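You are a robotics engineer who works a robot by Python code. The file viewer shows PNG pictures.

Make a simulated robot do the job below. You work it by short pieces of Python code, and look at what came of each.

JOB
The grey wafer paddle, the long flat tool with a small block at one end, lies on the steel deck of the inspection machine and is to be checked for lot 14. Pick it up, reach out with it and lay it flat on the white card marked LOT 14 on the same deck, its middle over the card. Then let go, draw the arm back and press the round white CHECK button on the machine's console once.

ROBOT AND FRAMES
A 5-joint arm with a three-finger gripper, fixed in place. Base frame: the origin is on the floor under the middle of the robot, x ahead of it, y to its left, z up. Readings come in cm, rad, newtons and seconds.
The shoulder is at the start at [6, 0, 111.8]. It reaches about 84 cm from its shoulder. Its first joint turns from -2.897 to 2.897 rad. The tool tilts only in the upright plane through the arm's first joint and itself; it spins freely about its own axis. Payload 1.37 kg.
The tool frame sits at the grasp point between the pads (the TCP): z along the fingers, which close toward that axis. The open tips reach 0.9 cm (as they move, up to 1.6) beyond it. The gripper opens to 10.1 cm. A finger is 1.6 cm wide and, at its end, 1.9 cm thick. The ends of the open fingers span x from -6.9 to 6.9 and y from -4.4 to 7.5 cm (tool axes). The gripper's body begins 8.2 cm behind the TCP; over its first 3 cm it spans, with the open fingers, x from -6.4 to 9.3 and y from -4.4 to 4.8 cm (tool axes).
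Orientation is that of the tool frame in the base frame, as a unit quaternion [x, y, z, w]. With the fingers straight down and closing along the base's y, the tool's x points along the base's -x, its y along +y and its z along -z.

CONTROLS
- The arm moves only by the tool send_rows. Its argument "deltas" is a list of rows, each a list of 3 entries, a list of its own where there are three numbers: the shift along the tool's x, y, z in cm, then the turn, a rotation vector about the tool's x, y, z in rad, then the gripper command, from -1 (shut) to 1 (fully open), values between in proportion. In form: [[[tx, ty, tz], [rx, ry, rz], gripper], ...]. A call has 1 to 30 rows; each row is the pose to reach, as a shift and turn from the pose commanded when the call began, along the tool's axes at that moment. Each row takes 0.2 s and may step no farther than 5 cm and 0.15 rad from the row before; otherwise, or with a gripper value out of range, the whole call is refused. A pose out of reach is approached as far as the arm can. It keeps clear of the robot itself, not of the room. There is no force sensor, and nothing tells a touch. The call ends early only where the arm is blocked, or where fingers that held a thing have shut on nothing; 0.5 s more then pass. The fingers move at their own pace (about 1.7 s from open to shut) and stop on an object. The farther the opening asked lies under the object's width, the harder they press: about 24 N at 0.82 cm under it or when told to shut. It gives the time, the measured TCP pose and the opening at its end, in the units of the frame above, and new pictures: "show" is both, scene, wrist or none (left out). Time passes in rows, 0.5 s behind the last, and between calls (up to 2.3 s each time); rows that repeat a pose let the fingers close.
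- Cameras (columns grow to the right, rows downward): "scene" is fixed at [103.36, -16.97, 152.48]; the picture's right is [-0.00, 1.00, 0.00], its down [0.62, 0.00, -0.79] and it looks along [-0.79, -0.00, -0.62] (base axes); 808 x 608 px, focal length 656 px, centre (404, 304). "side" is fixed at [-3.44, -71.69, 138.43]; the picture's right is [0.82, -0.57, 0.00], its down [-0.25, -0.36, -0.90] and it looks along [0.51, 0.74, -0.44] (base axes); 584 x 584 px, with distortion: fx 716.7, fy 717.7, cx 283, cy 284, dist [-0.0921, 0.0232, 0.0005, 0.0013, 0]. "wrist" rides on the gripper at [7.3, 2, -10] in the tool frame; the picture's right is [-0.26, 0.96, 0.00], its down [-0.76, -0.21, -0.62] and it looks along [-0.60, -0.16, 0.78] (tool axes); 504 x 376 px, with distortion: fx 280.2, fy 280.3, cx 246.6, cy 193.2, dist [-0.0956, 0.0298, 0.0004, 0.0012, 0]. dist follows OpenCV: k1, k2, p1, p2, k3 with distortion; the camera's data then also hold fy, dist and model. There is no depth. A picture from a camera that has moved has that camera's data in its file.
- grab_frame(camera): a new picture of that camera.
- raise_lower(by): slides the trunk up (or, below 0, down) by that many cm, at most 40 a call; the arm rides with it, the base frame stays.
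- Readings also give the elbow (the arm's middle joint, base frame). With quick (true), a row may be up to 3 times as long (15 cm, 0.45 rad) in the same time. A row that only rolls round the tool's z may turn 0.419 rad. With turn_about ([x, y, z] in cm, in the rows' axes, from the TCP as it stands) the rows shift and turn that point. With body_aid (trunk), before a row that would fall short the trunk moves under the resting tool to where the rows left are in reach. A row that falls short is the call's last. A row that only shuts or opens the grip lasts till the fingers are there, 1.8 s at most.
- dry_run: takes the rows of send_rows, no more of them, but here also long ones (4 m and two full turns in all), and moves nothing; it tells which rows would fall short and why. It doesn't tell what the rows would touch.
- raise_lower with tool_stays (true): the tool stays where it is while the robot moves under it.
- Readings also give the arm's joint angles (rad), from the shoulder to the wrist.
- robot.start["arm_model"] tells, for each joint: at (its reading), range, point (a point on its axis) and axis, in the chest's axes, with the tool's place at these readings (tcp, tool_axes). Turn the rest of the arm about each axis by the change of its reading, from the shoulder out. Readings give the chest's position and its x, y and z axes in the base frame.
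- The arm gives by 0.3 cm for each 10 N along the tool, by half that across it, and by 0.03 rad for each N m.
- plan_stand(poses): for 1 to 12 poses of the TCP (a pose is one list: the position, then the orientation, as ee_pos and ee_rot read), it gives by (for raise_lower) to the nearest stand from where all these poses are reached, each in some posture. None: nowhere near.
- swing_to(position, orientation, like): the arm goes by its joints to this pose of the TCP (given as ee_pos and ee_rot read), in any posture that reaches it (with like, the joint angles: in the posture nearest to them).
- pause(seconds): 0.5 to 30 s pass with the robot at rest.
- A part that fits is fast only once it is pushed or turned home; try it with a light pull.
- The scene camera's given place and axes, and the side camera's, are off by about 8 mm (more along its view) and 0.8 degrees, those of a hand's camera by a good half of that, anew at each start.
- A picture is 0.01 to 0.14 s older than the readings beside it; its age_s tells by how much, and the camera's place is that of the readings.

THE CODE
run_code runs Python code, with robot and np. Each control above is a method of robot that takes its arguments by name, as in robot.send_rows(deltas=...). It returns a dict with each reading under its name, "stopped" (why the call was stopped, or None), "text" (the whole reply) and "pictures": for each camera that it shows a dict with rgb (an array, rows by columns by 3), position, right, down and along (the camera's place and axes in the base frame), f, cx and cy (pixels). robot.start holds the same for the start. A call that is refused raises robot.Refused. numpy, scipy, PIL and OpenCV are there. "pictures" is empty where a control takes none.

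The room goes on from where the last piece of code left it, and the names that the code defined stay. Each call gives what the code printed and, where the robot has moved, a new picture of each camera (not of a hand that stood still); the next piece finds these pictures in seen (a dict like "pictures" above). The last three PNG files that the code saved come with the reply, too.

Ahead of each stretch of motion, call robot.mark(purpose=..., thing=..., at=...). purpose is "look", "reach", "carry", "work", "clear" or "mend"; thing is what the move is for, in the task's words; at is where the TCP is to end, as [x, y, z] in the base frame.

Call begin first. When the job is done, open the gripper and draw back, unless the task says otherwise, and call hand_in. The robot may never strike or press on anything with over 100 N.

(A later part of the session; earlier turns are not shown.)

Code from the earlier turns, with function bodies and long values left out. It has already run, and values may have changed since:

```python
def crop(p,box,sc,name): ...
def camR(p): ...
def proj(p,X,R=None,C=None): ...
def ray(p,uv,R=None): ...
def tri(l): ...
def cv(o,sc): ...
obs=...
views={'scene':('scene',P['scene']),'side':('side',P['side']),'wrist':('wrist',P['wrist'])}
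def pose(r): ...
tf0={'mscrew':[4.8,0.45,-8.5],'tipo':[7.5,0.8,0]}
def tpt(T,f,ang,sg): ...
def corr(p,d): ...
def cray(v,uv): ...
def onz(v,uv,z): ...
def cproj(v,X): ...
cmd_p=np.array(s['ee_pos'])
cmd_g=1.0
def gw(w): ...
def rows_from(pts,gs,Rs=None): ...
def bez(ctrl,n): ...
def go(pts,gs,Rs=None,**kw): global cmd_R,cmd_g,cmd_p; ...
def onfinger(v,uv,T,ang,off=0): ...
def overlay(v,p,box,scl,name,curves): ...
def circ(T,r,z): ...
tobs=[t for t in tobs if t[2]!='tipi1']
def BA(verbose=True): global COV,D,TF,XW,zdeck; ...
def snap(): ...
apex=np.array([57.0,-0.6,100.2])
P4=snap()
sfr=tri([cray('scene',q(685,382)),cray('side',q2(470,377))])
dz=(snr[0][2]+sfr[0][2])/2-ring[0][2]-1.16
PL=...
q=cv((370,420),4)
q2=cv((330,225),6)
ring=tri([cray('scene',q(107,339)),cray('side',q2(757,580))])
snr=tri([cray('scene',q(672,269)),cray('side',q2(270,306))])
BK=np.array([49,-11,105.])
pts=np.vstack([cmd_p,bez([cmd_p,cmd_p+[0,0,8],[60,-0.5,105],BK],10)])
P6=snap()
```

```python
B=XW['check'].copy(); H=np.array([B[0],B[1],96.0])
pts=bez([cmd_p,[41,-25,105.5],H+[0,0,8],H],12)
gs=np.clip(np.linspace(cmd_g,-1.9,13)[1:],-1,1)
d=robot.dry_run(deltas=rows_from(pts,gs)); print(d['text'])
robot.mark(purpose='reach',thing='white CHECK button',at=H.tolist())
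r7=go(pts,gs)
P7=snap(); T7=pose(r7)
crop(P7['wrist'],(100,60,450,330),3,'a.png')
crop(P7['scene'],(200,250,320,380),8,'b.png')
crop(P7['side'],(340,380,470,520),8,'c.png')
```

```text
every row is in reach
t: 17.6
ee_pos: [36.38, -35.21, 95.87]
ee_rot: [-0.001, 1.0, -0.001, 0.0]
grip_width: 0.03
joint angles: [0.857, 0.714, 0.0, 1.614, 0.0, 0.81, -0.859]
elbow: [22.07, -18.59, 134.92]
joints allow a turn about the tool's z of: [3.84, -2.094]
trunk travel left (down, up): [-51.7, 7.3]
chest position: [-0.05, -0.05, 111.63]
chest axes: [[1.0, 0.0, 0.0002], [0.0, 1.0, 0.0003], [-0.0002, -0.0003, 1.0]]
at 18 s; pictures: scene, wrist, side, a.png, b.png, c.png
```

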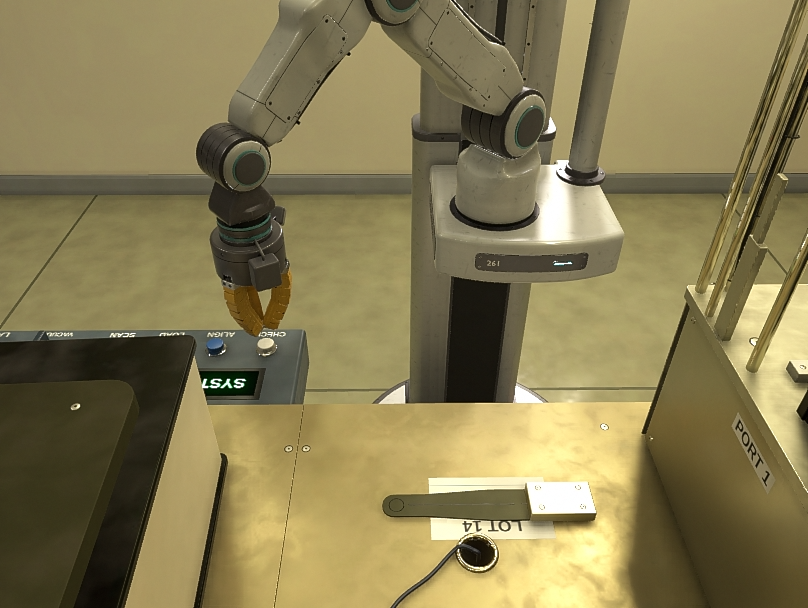

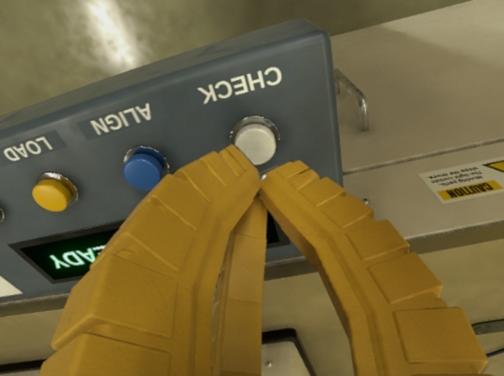

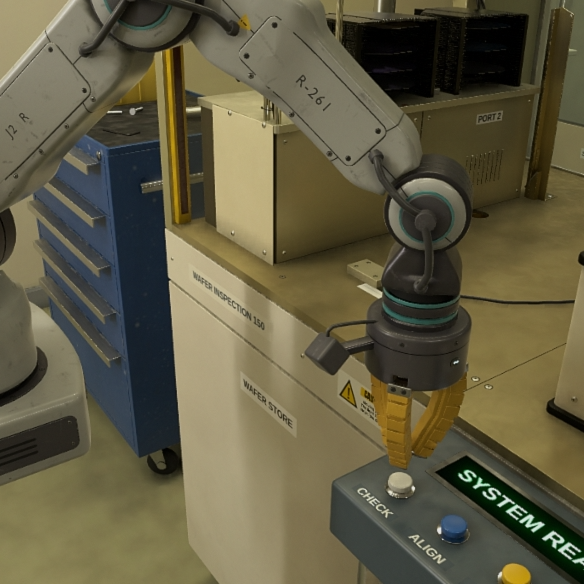

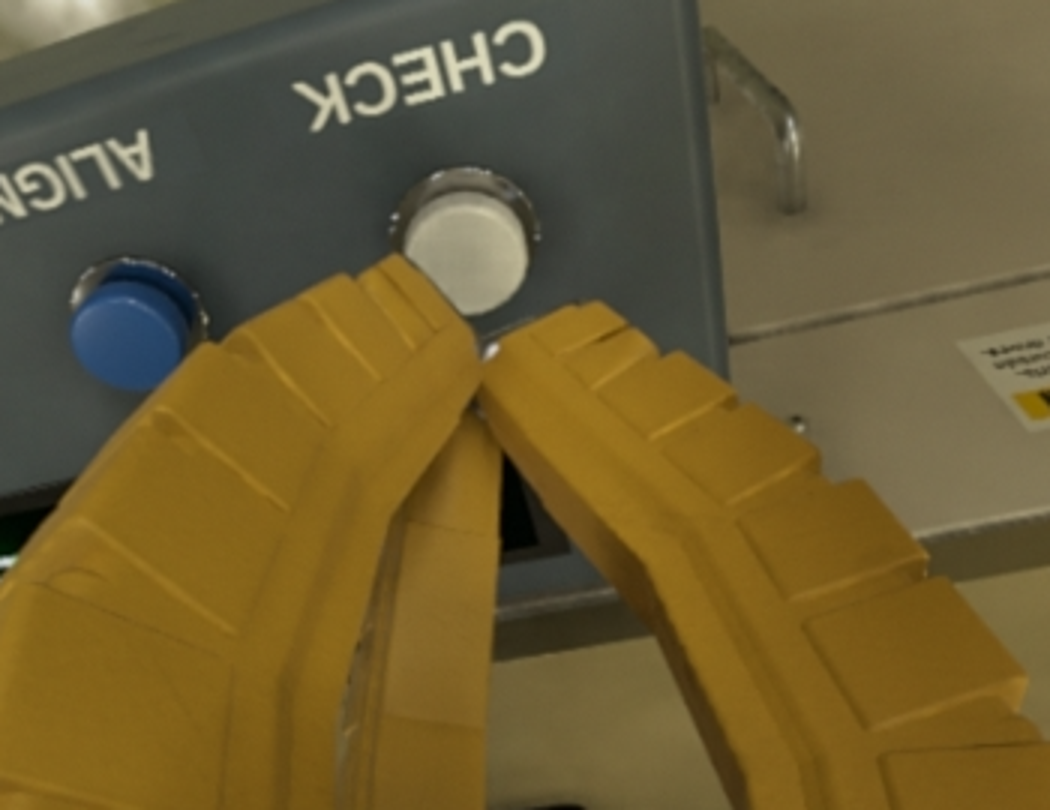

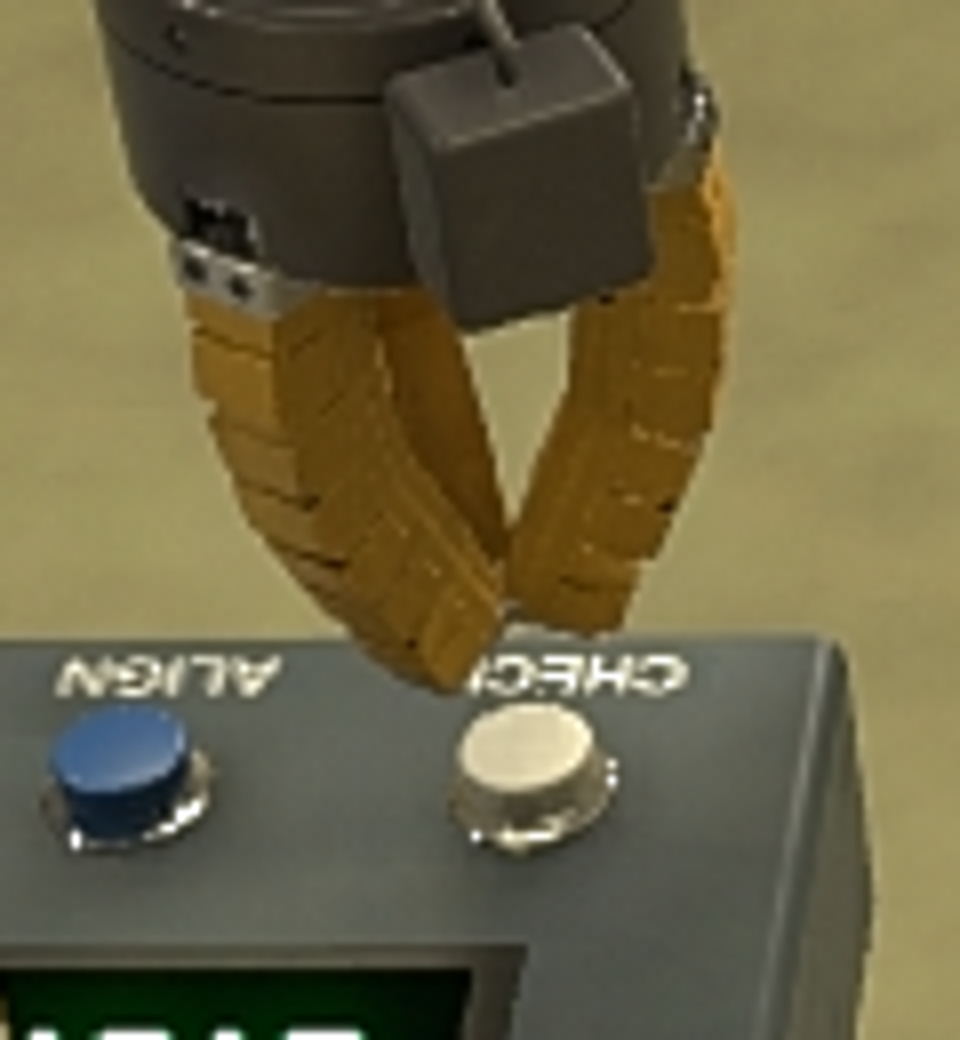

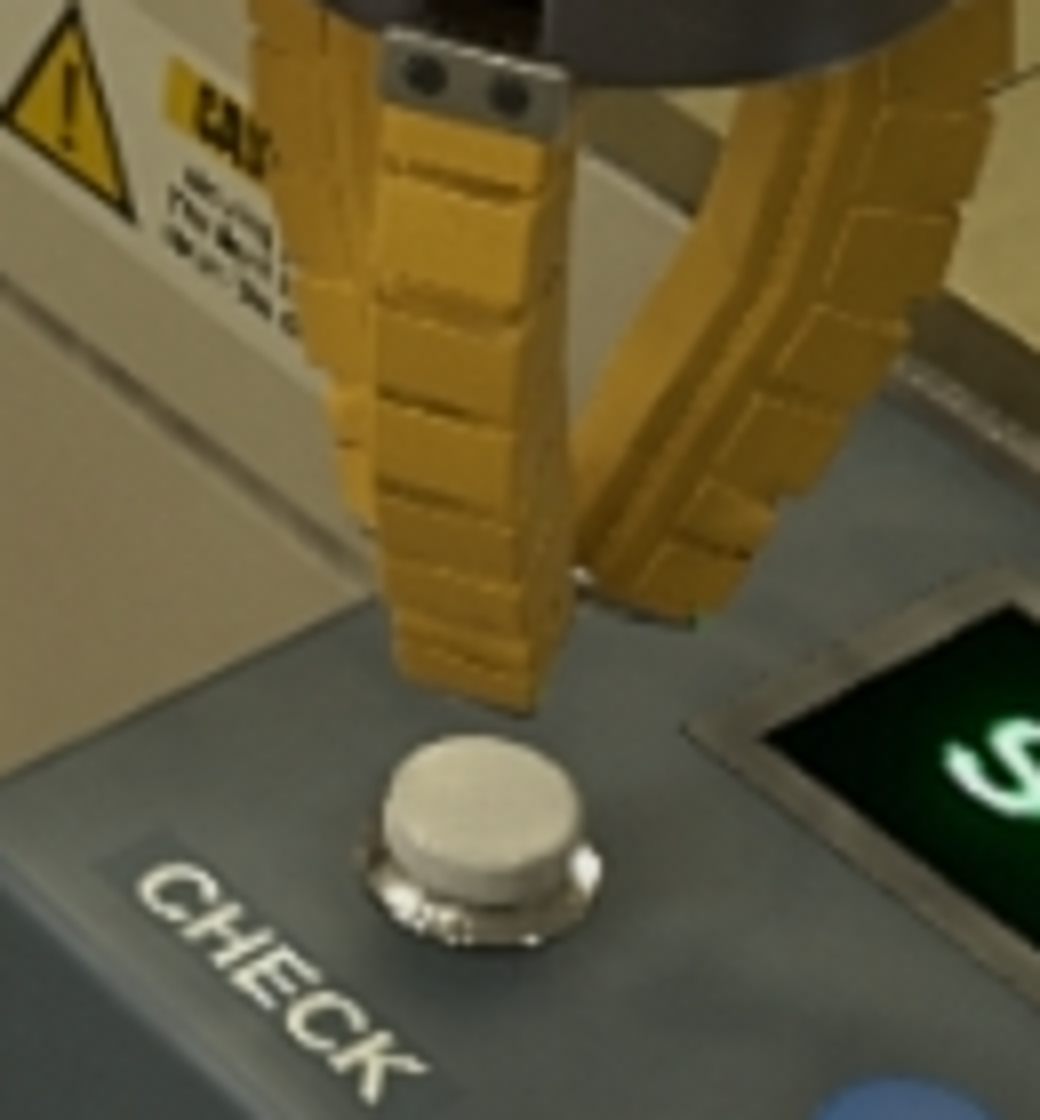

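```python
w7=cv((100,60),3); c7=cv((200,250),8); d7=cv((340,380),8)
views['w7']=('wrist',P7['wrist'])
obs['check']['w7']=w7(467,261); obs['align']['w7']=w7(128,338); obs['load']['w7']=(51,195.5)
obs['check']['side']=d7(483,801); obs['check']['scene']=c7(527,748)
tobs+=[('scene',T7,'mscrew7',210,+1,c7(194,270)),('scene',T7,'mscrew7',210,-1,c7(238,287)),
       ('side',T7,'mscrew7',330,+1,d7(425,77)),('side',T7,'mscrew7',330,-1,d7(510,96))]
tf0['mscrew7']=[4.5,.44,-9]
BA()
B=XW['check']
for off in (-0.7,0,0.7):
    print(off,'side f210 outer',onfinger('side',d7(695,628),T7,210,off),'inner',onfinger('side',d7(582,588),T7,210,off),'scene f90 outer',onfinger('scene',c7(600,640),T7,90,off),'inner',onfinger('scene',c7(510,615),T7,90,off))
print('button r',np.linalg.norm(onz('side',d7(385,805),B[2])-onz('side',d7(583,812),B[2]))/2)
print('bezel',tri([cray('side',d7(481,866)),cray('scene',c7(533,795)),cray('w7',w7(465,230))]))
print('K',tri([cray('side',d7(383,1104)),cray('w7',w7(293,86))]), tri([cray('side',d7(428,1066)),cray('w7',w7(310,130))]))
```

```text
cost 26.96480671498572 deck 92.13195083882941 0.11136514596665327
scene [ 0.33  0.9  -0.51] [-0.01  0.49  0.17]
side [ 0.55  0.64 -0.01] [ 0.22  0.12 -0.44]
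wrist [-0.38 -0.39  0.46] [ 0.29  0.13 -0.38]
wrist [0.01 0.02 0.02] [0.03 0.01 0.06]
w1 [ 0.03 -0.09 -0.01] [0.06 0.04 0.03]
w7 [-0.05  0.05 -0.01] [-0.06 -0.04 -0.13]
card_nr [ 59.24 -13.37  92.15] [0.08 0.06 0.11]
card_nl [59.2  -0.65 92.13] [0.07 0.06 0.11]
card_fr [ 66.84 -13.31  92.19] [0.08 0.07 0.12]
card_fl [66.8  -0.64 92.16] [0.08 0.07 0.11]
s_nr [51.79 -4.84 93.53] [0.07 0.06 0.11]
s_nl [51.77 -0.57 93.54] [0.07 0.06 0.11]
s_fr [54.19 -4.84 93.53] [0.07 0.06 0.11]
s_fl [54.18 -0.56 93.51] [0.07 0.06 0.11]
b_nr [51.1  -5.98 93.4 ] [0.07 0.06 0.11]
b_nl [51.03  0.69 93.44] [0.07 0.06 0.12]
b_fr [54.94 -5.96 93.42] [0.07 0.06 0.11]
b_fl [54.92  0.69 93.45] [0.07 0.06 0.11]
ring [ 53.02 -19.92  92.38] [0.07 0.06 0.12]
scr1 [ 55.07 -27.37  92.11] [0.08 0.07 0.12]
scr2 [ 55.1  -29.39  92.13] [0.08 0.07 0.12]
seam [ 48.09 -28.43  92.08] [0.08 0.07 0.12]
check [ 36.33 -35.    91.67] [0.08 0.07 0.14]
align [ 36.3  -42.01  91.64] [0.09 0.08 0.14]
disp_n [ 40.78 -35.34  90.69] [0.09 0.08 0.14]
disp_f [ 45.27 -35.3   90.7 ] [0.09 0.08 0.13]
scr3 [51.96  7.9  92.11] [0.08 0.08 0.12]
load [ 36.3  -48.98  91.66] [0.1  0.1  0.14]
{'mscrew': array([ 4.56,  0.44, -9.26]), 'tipo': array([ 7.76,  0.78, -0.33]), 'tipo1': array([6.68, 0.75, 0.27]), 'mscrew7': array([ 4.57,  0.44, -8.86])}
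[('tipo1330', 'side', array([-0.7,  0.4])), ('mscrew7330', 'side', array([1.1, 0. ])), ('mscrew7330', 'side', array([0.9, 0.3]))]
-0.7 side f210 outer [2.34 2.22] inner [0.9  1.53] scene f90 outer [1.59 2.32] inner [0.13 1.76]
0 side f210 outer [2.1  1.63] inner [0.68 0.95] scene f90 outer [1.76 1.72] inner [0.31 1.16]
0.7 side f210 outer [1.86 1.05] inner [0.46 0.37] scene f90 outer [1.93 1.13] inner [0.5  0.57]
button r 1.1769909499930118
bezel (array([ 36.3167092 , -34.98755185,  90.55944687]), [np.float64(0.07047866206954045), np.float64(0.0584436633261822), np.float64(0.1078622398519635)])
K (array([ 32.78083737, -37.21608391,  90.45345544]), [np.float64(0.05570495689409794), np.float64(0.05570495689409791)]) (array([ 33.55667203, -37.15135134,  90.5789827 ]), [np.float64(0.023330924731723848), np.float64(0.023330924731719802)])
at 18 s; pictures: none, as the robot has not moved
```

```python
PR=np.array([cmd_p[0]-0.03,cmd_p[1]+0.17,92.05])
robot.mark(purpose='work',thing='white CHECK button',at=[36.33,-35.0,92.0])
pts=[np.array([PR[0],PR[1],z]) for z in (95.2,94.1,93.2,92.7,92.3,92.05)]
r8=go(pts,[-1]*6)
P8=snap()
crop(P8['wrist'],(0,60,450,330),2,'a.png')
crop(P8['scene'],(190,280,320,410),8,'b.png')
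crop(P8['side'],(340,420,584,584),5,'c.png')
```

```text
t: 19.0
ee_pos: [36.27, -34.78, 92.4]
ee_rot: [0.0, 1.0, -0.002, 0.002]
grip_width: 0.03
joint angles: [0.855, 0.773, 0.0, 1.653, 0.0, 0.71, -0.857]
elbow: [22.94, -19.54, 133.37]
joints allow a turn about the tool's z of: [3.84, -2.094]
trunk travel left (down, up): [-51.7, 7.3]
chest position: [-0.1, -0.01, 111.65]
chest axes: [[1.0, 0.0, 0.0007], [0.0, 1.0, -0.0001], [-0.0007, 0.0001, 1.0]]
at 19 s; pictures: scene, wrist, side, a.png, b.png, c.png
```

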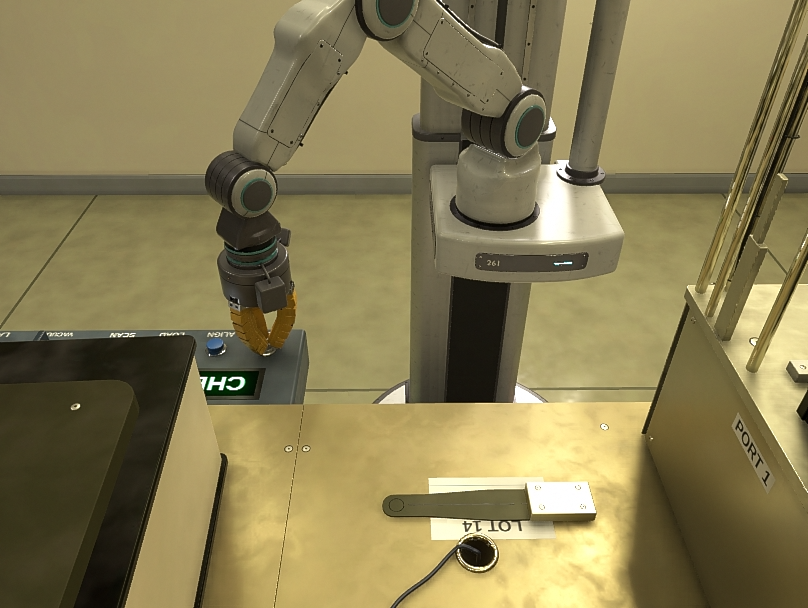

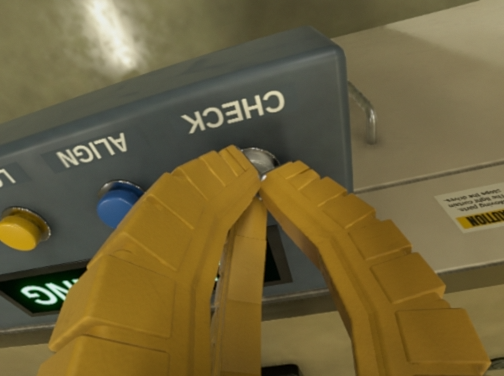

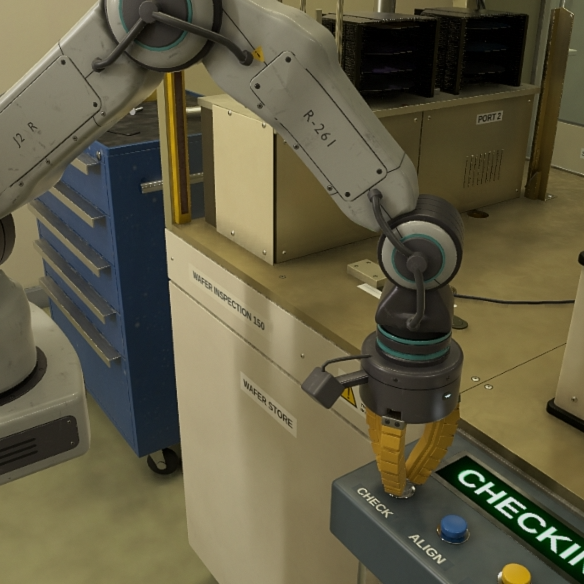

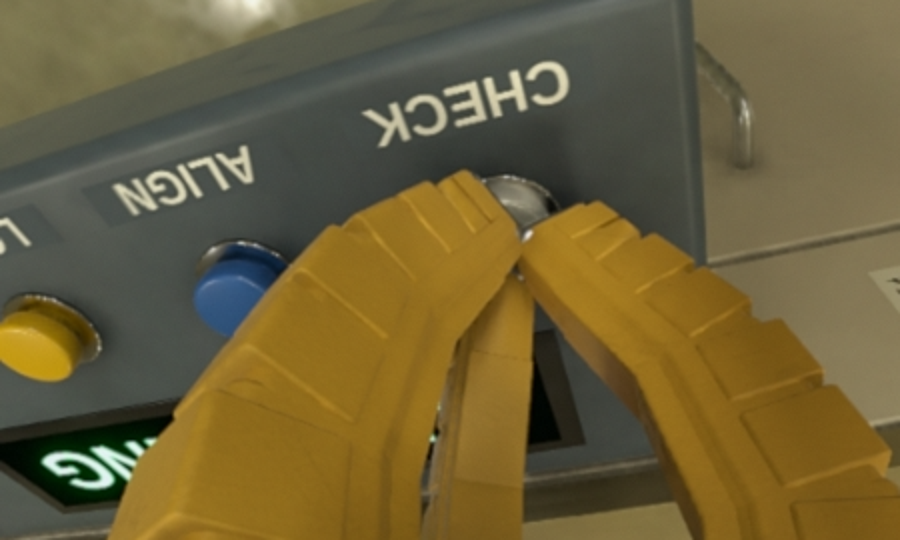

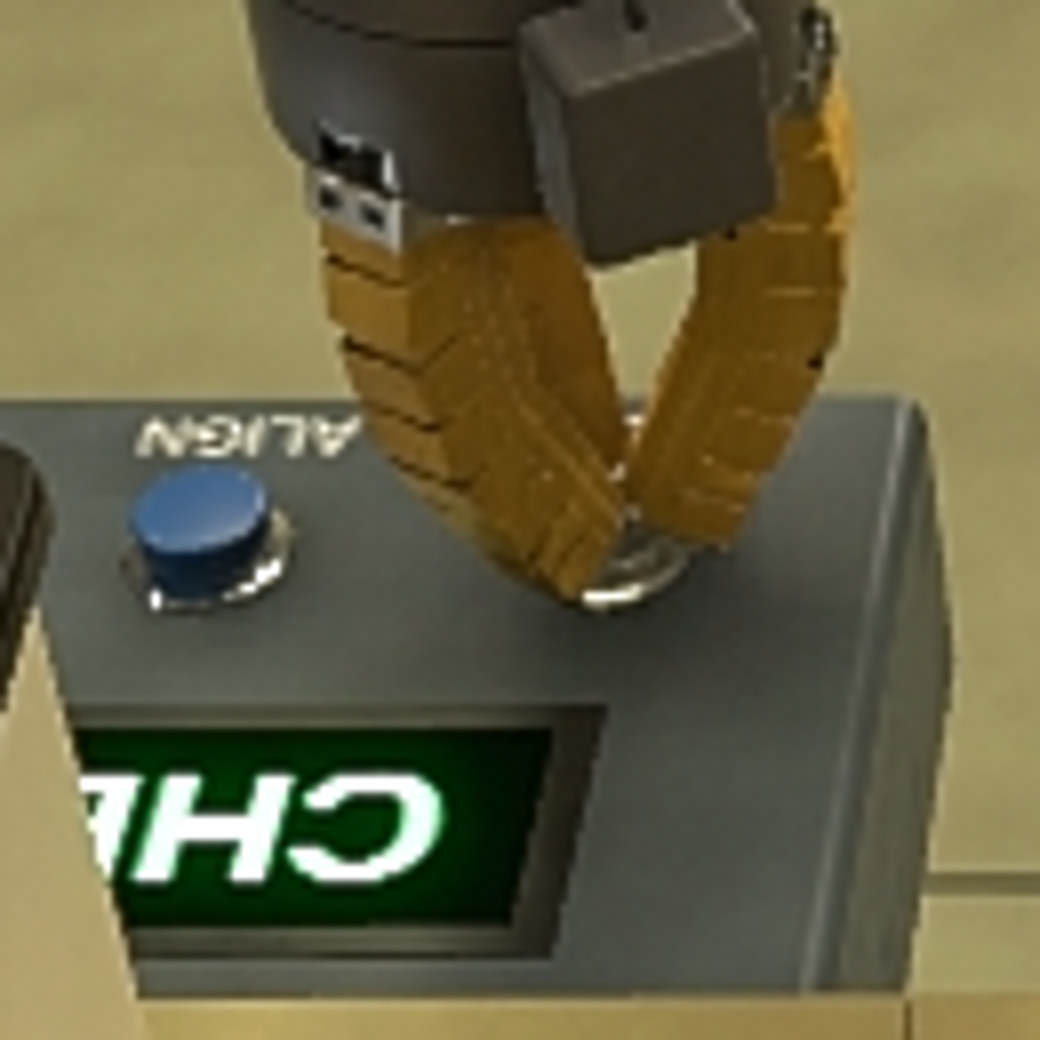

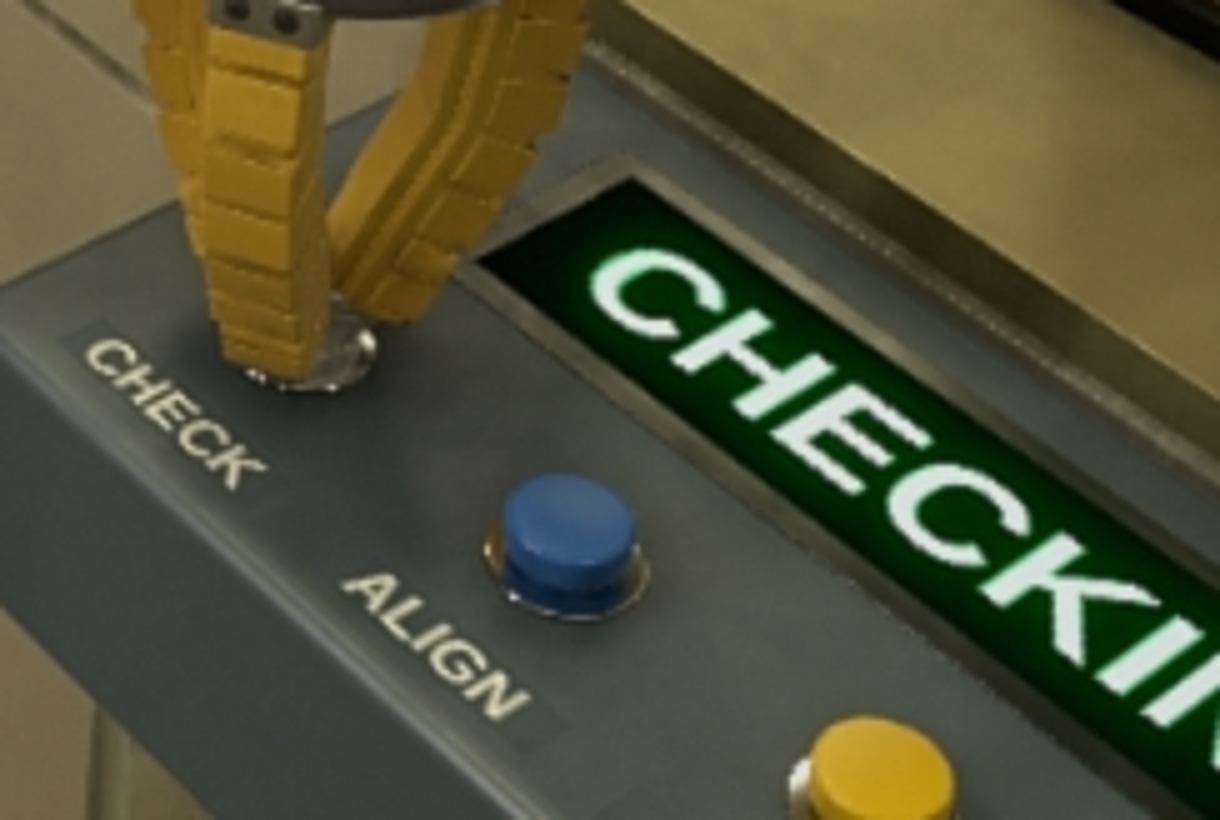

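```python
E=np.array([33.5,-30,111.])
pts=bez([cmd_p,cmd_p+[0,0,8],cmd_p+[0,0,13],E],11)
gs=[-1,-1,-1,-0.7,-0.4,-0.1,0.2,0.5,0.8,1,1]
print(robot.dry_run(deltas=rows_from(pts,gs))['text'])
robot.mark(purpose='clear',thing='white CHECK button',at=E.tolist())
r9=go(pts,gs)
P9=snap()
crop(P9['scene'],(370,420,650,590),4,'b.png')
crop(P9['side'],(330,400,584,584),4,'c.png')
```

```text
every row is in reach
t: 21.8
ee_pos: [33.6, -30.06, 110.81]
ee_rot: [0.0, 1.0, 0.0, 0.0]
grip_width: 9.87
joint angles: [0.829, 0.368, 0.0, 1.623, 0.0, 1.15, -0.831]
elbow: [16.86, -11.3, 142.05]
joints allow a turn about the tool's z of: [3.84, -2.094]
trunk travel left (down, up): [-51.7, 7.3]
chest position: [-0.06, -0.03, 111.63]
chest axes: [[1.0, 0.0, 0.0004], [0.0, 1.0, 0.0001], [-0.0004, -0.0001, 1.0]]
at 22 s; pictures: scene, wrist, side, b.png, c.png
```

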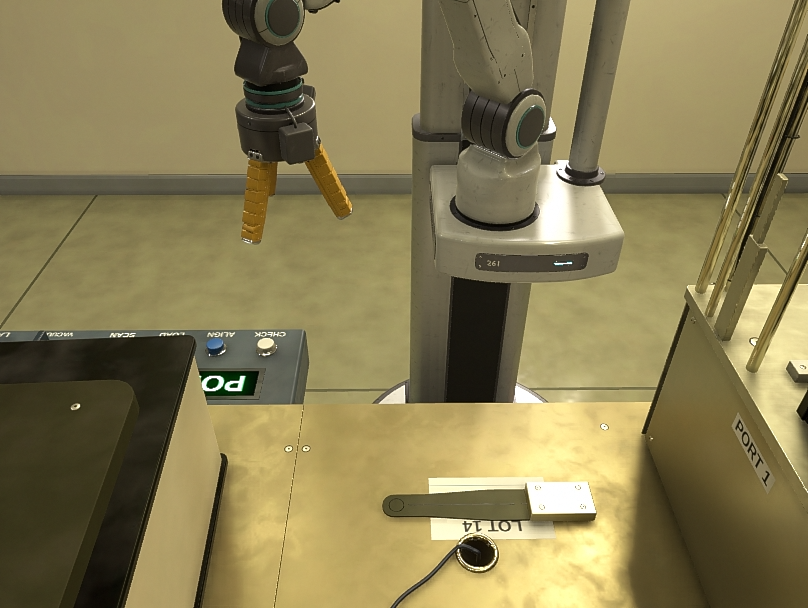

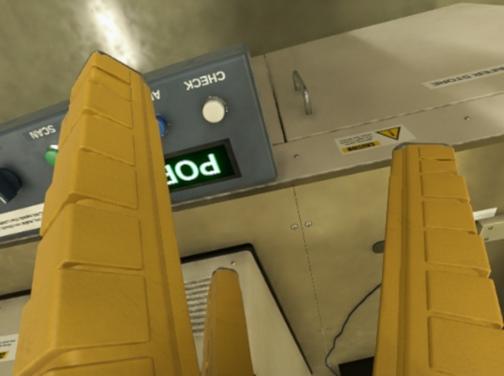

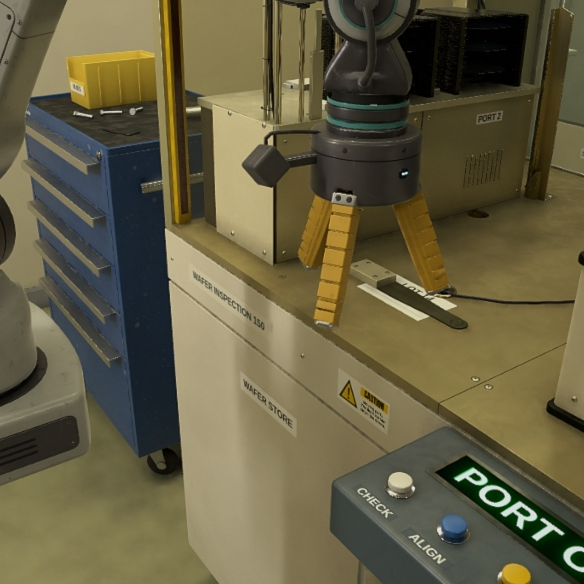

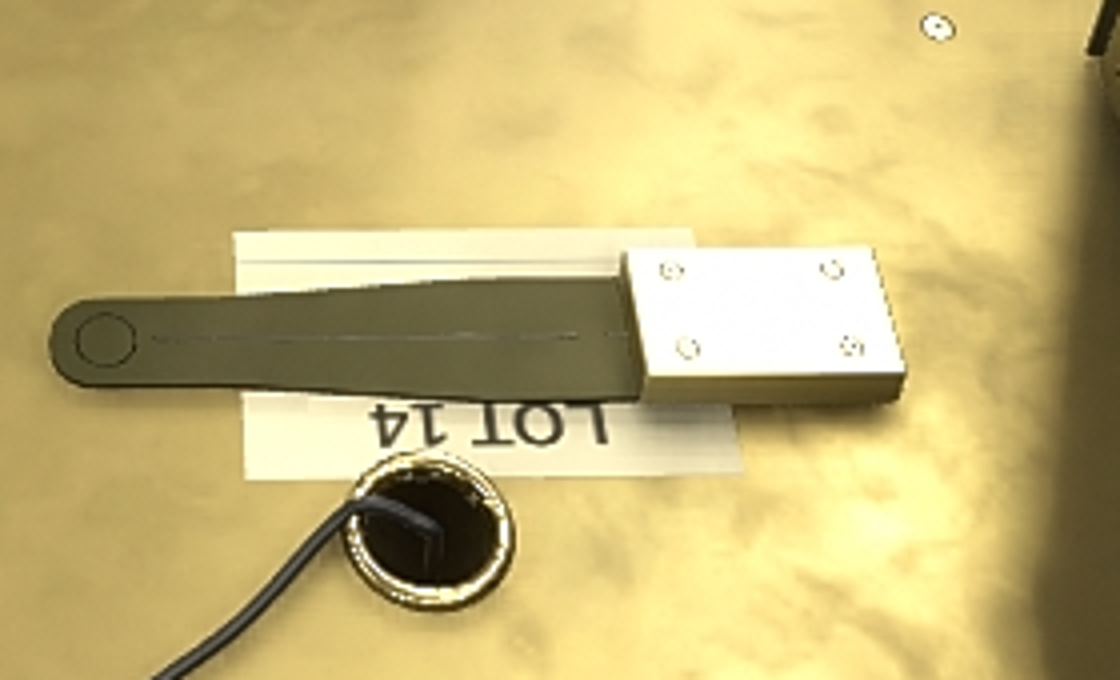

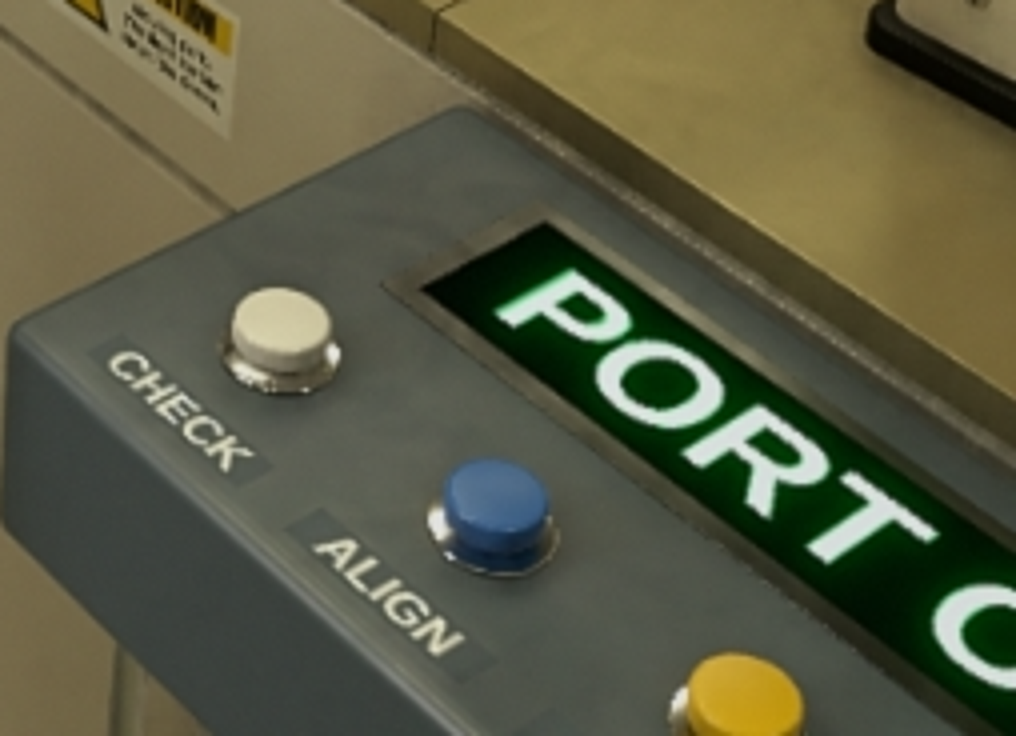

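Request:
hand_in()

```text
Handed in.
```

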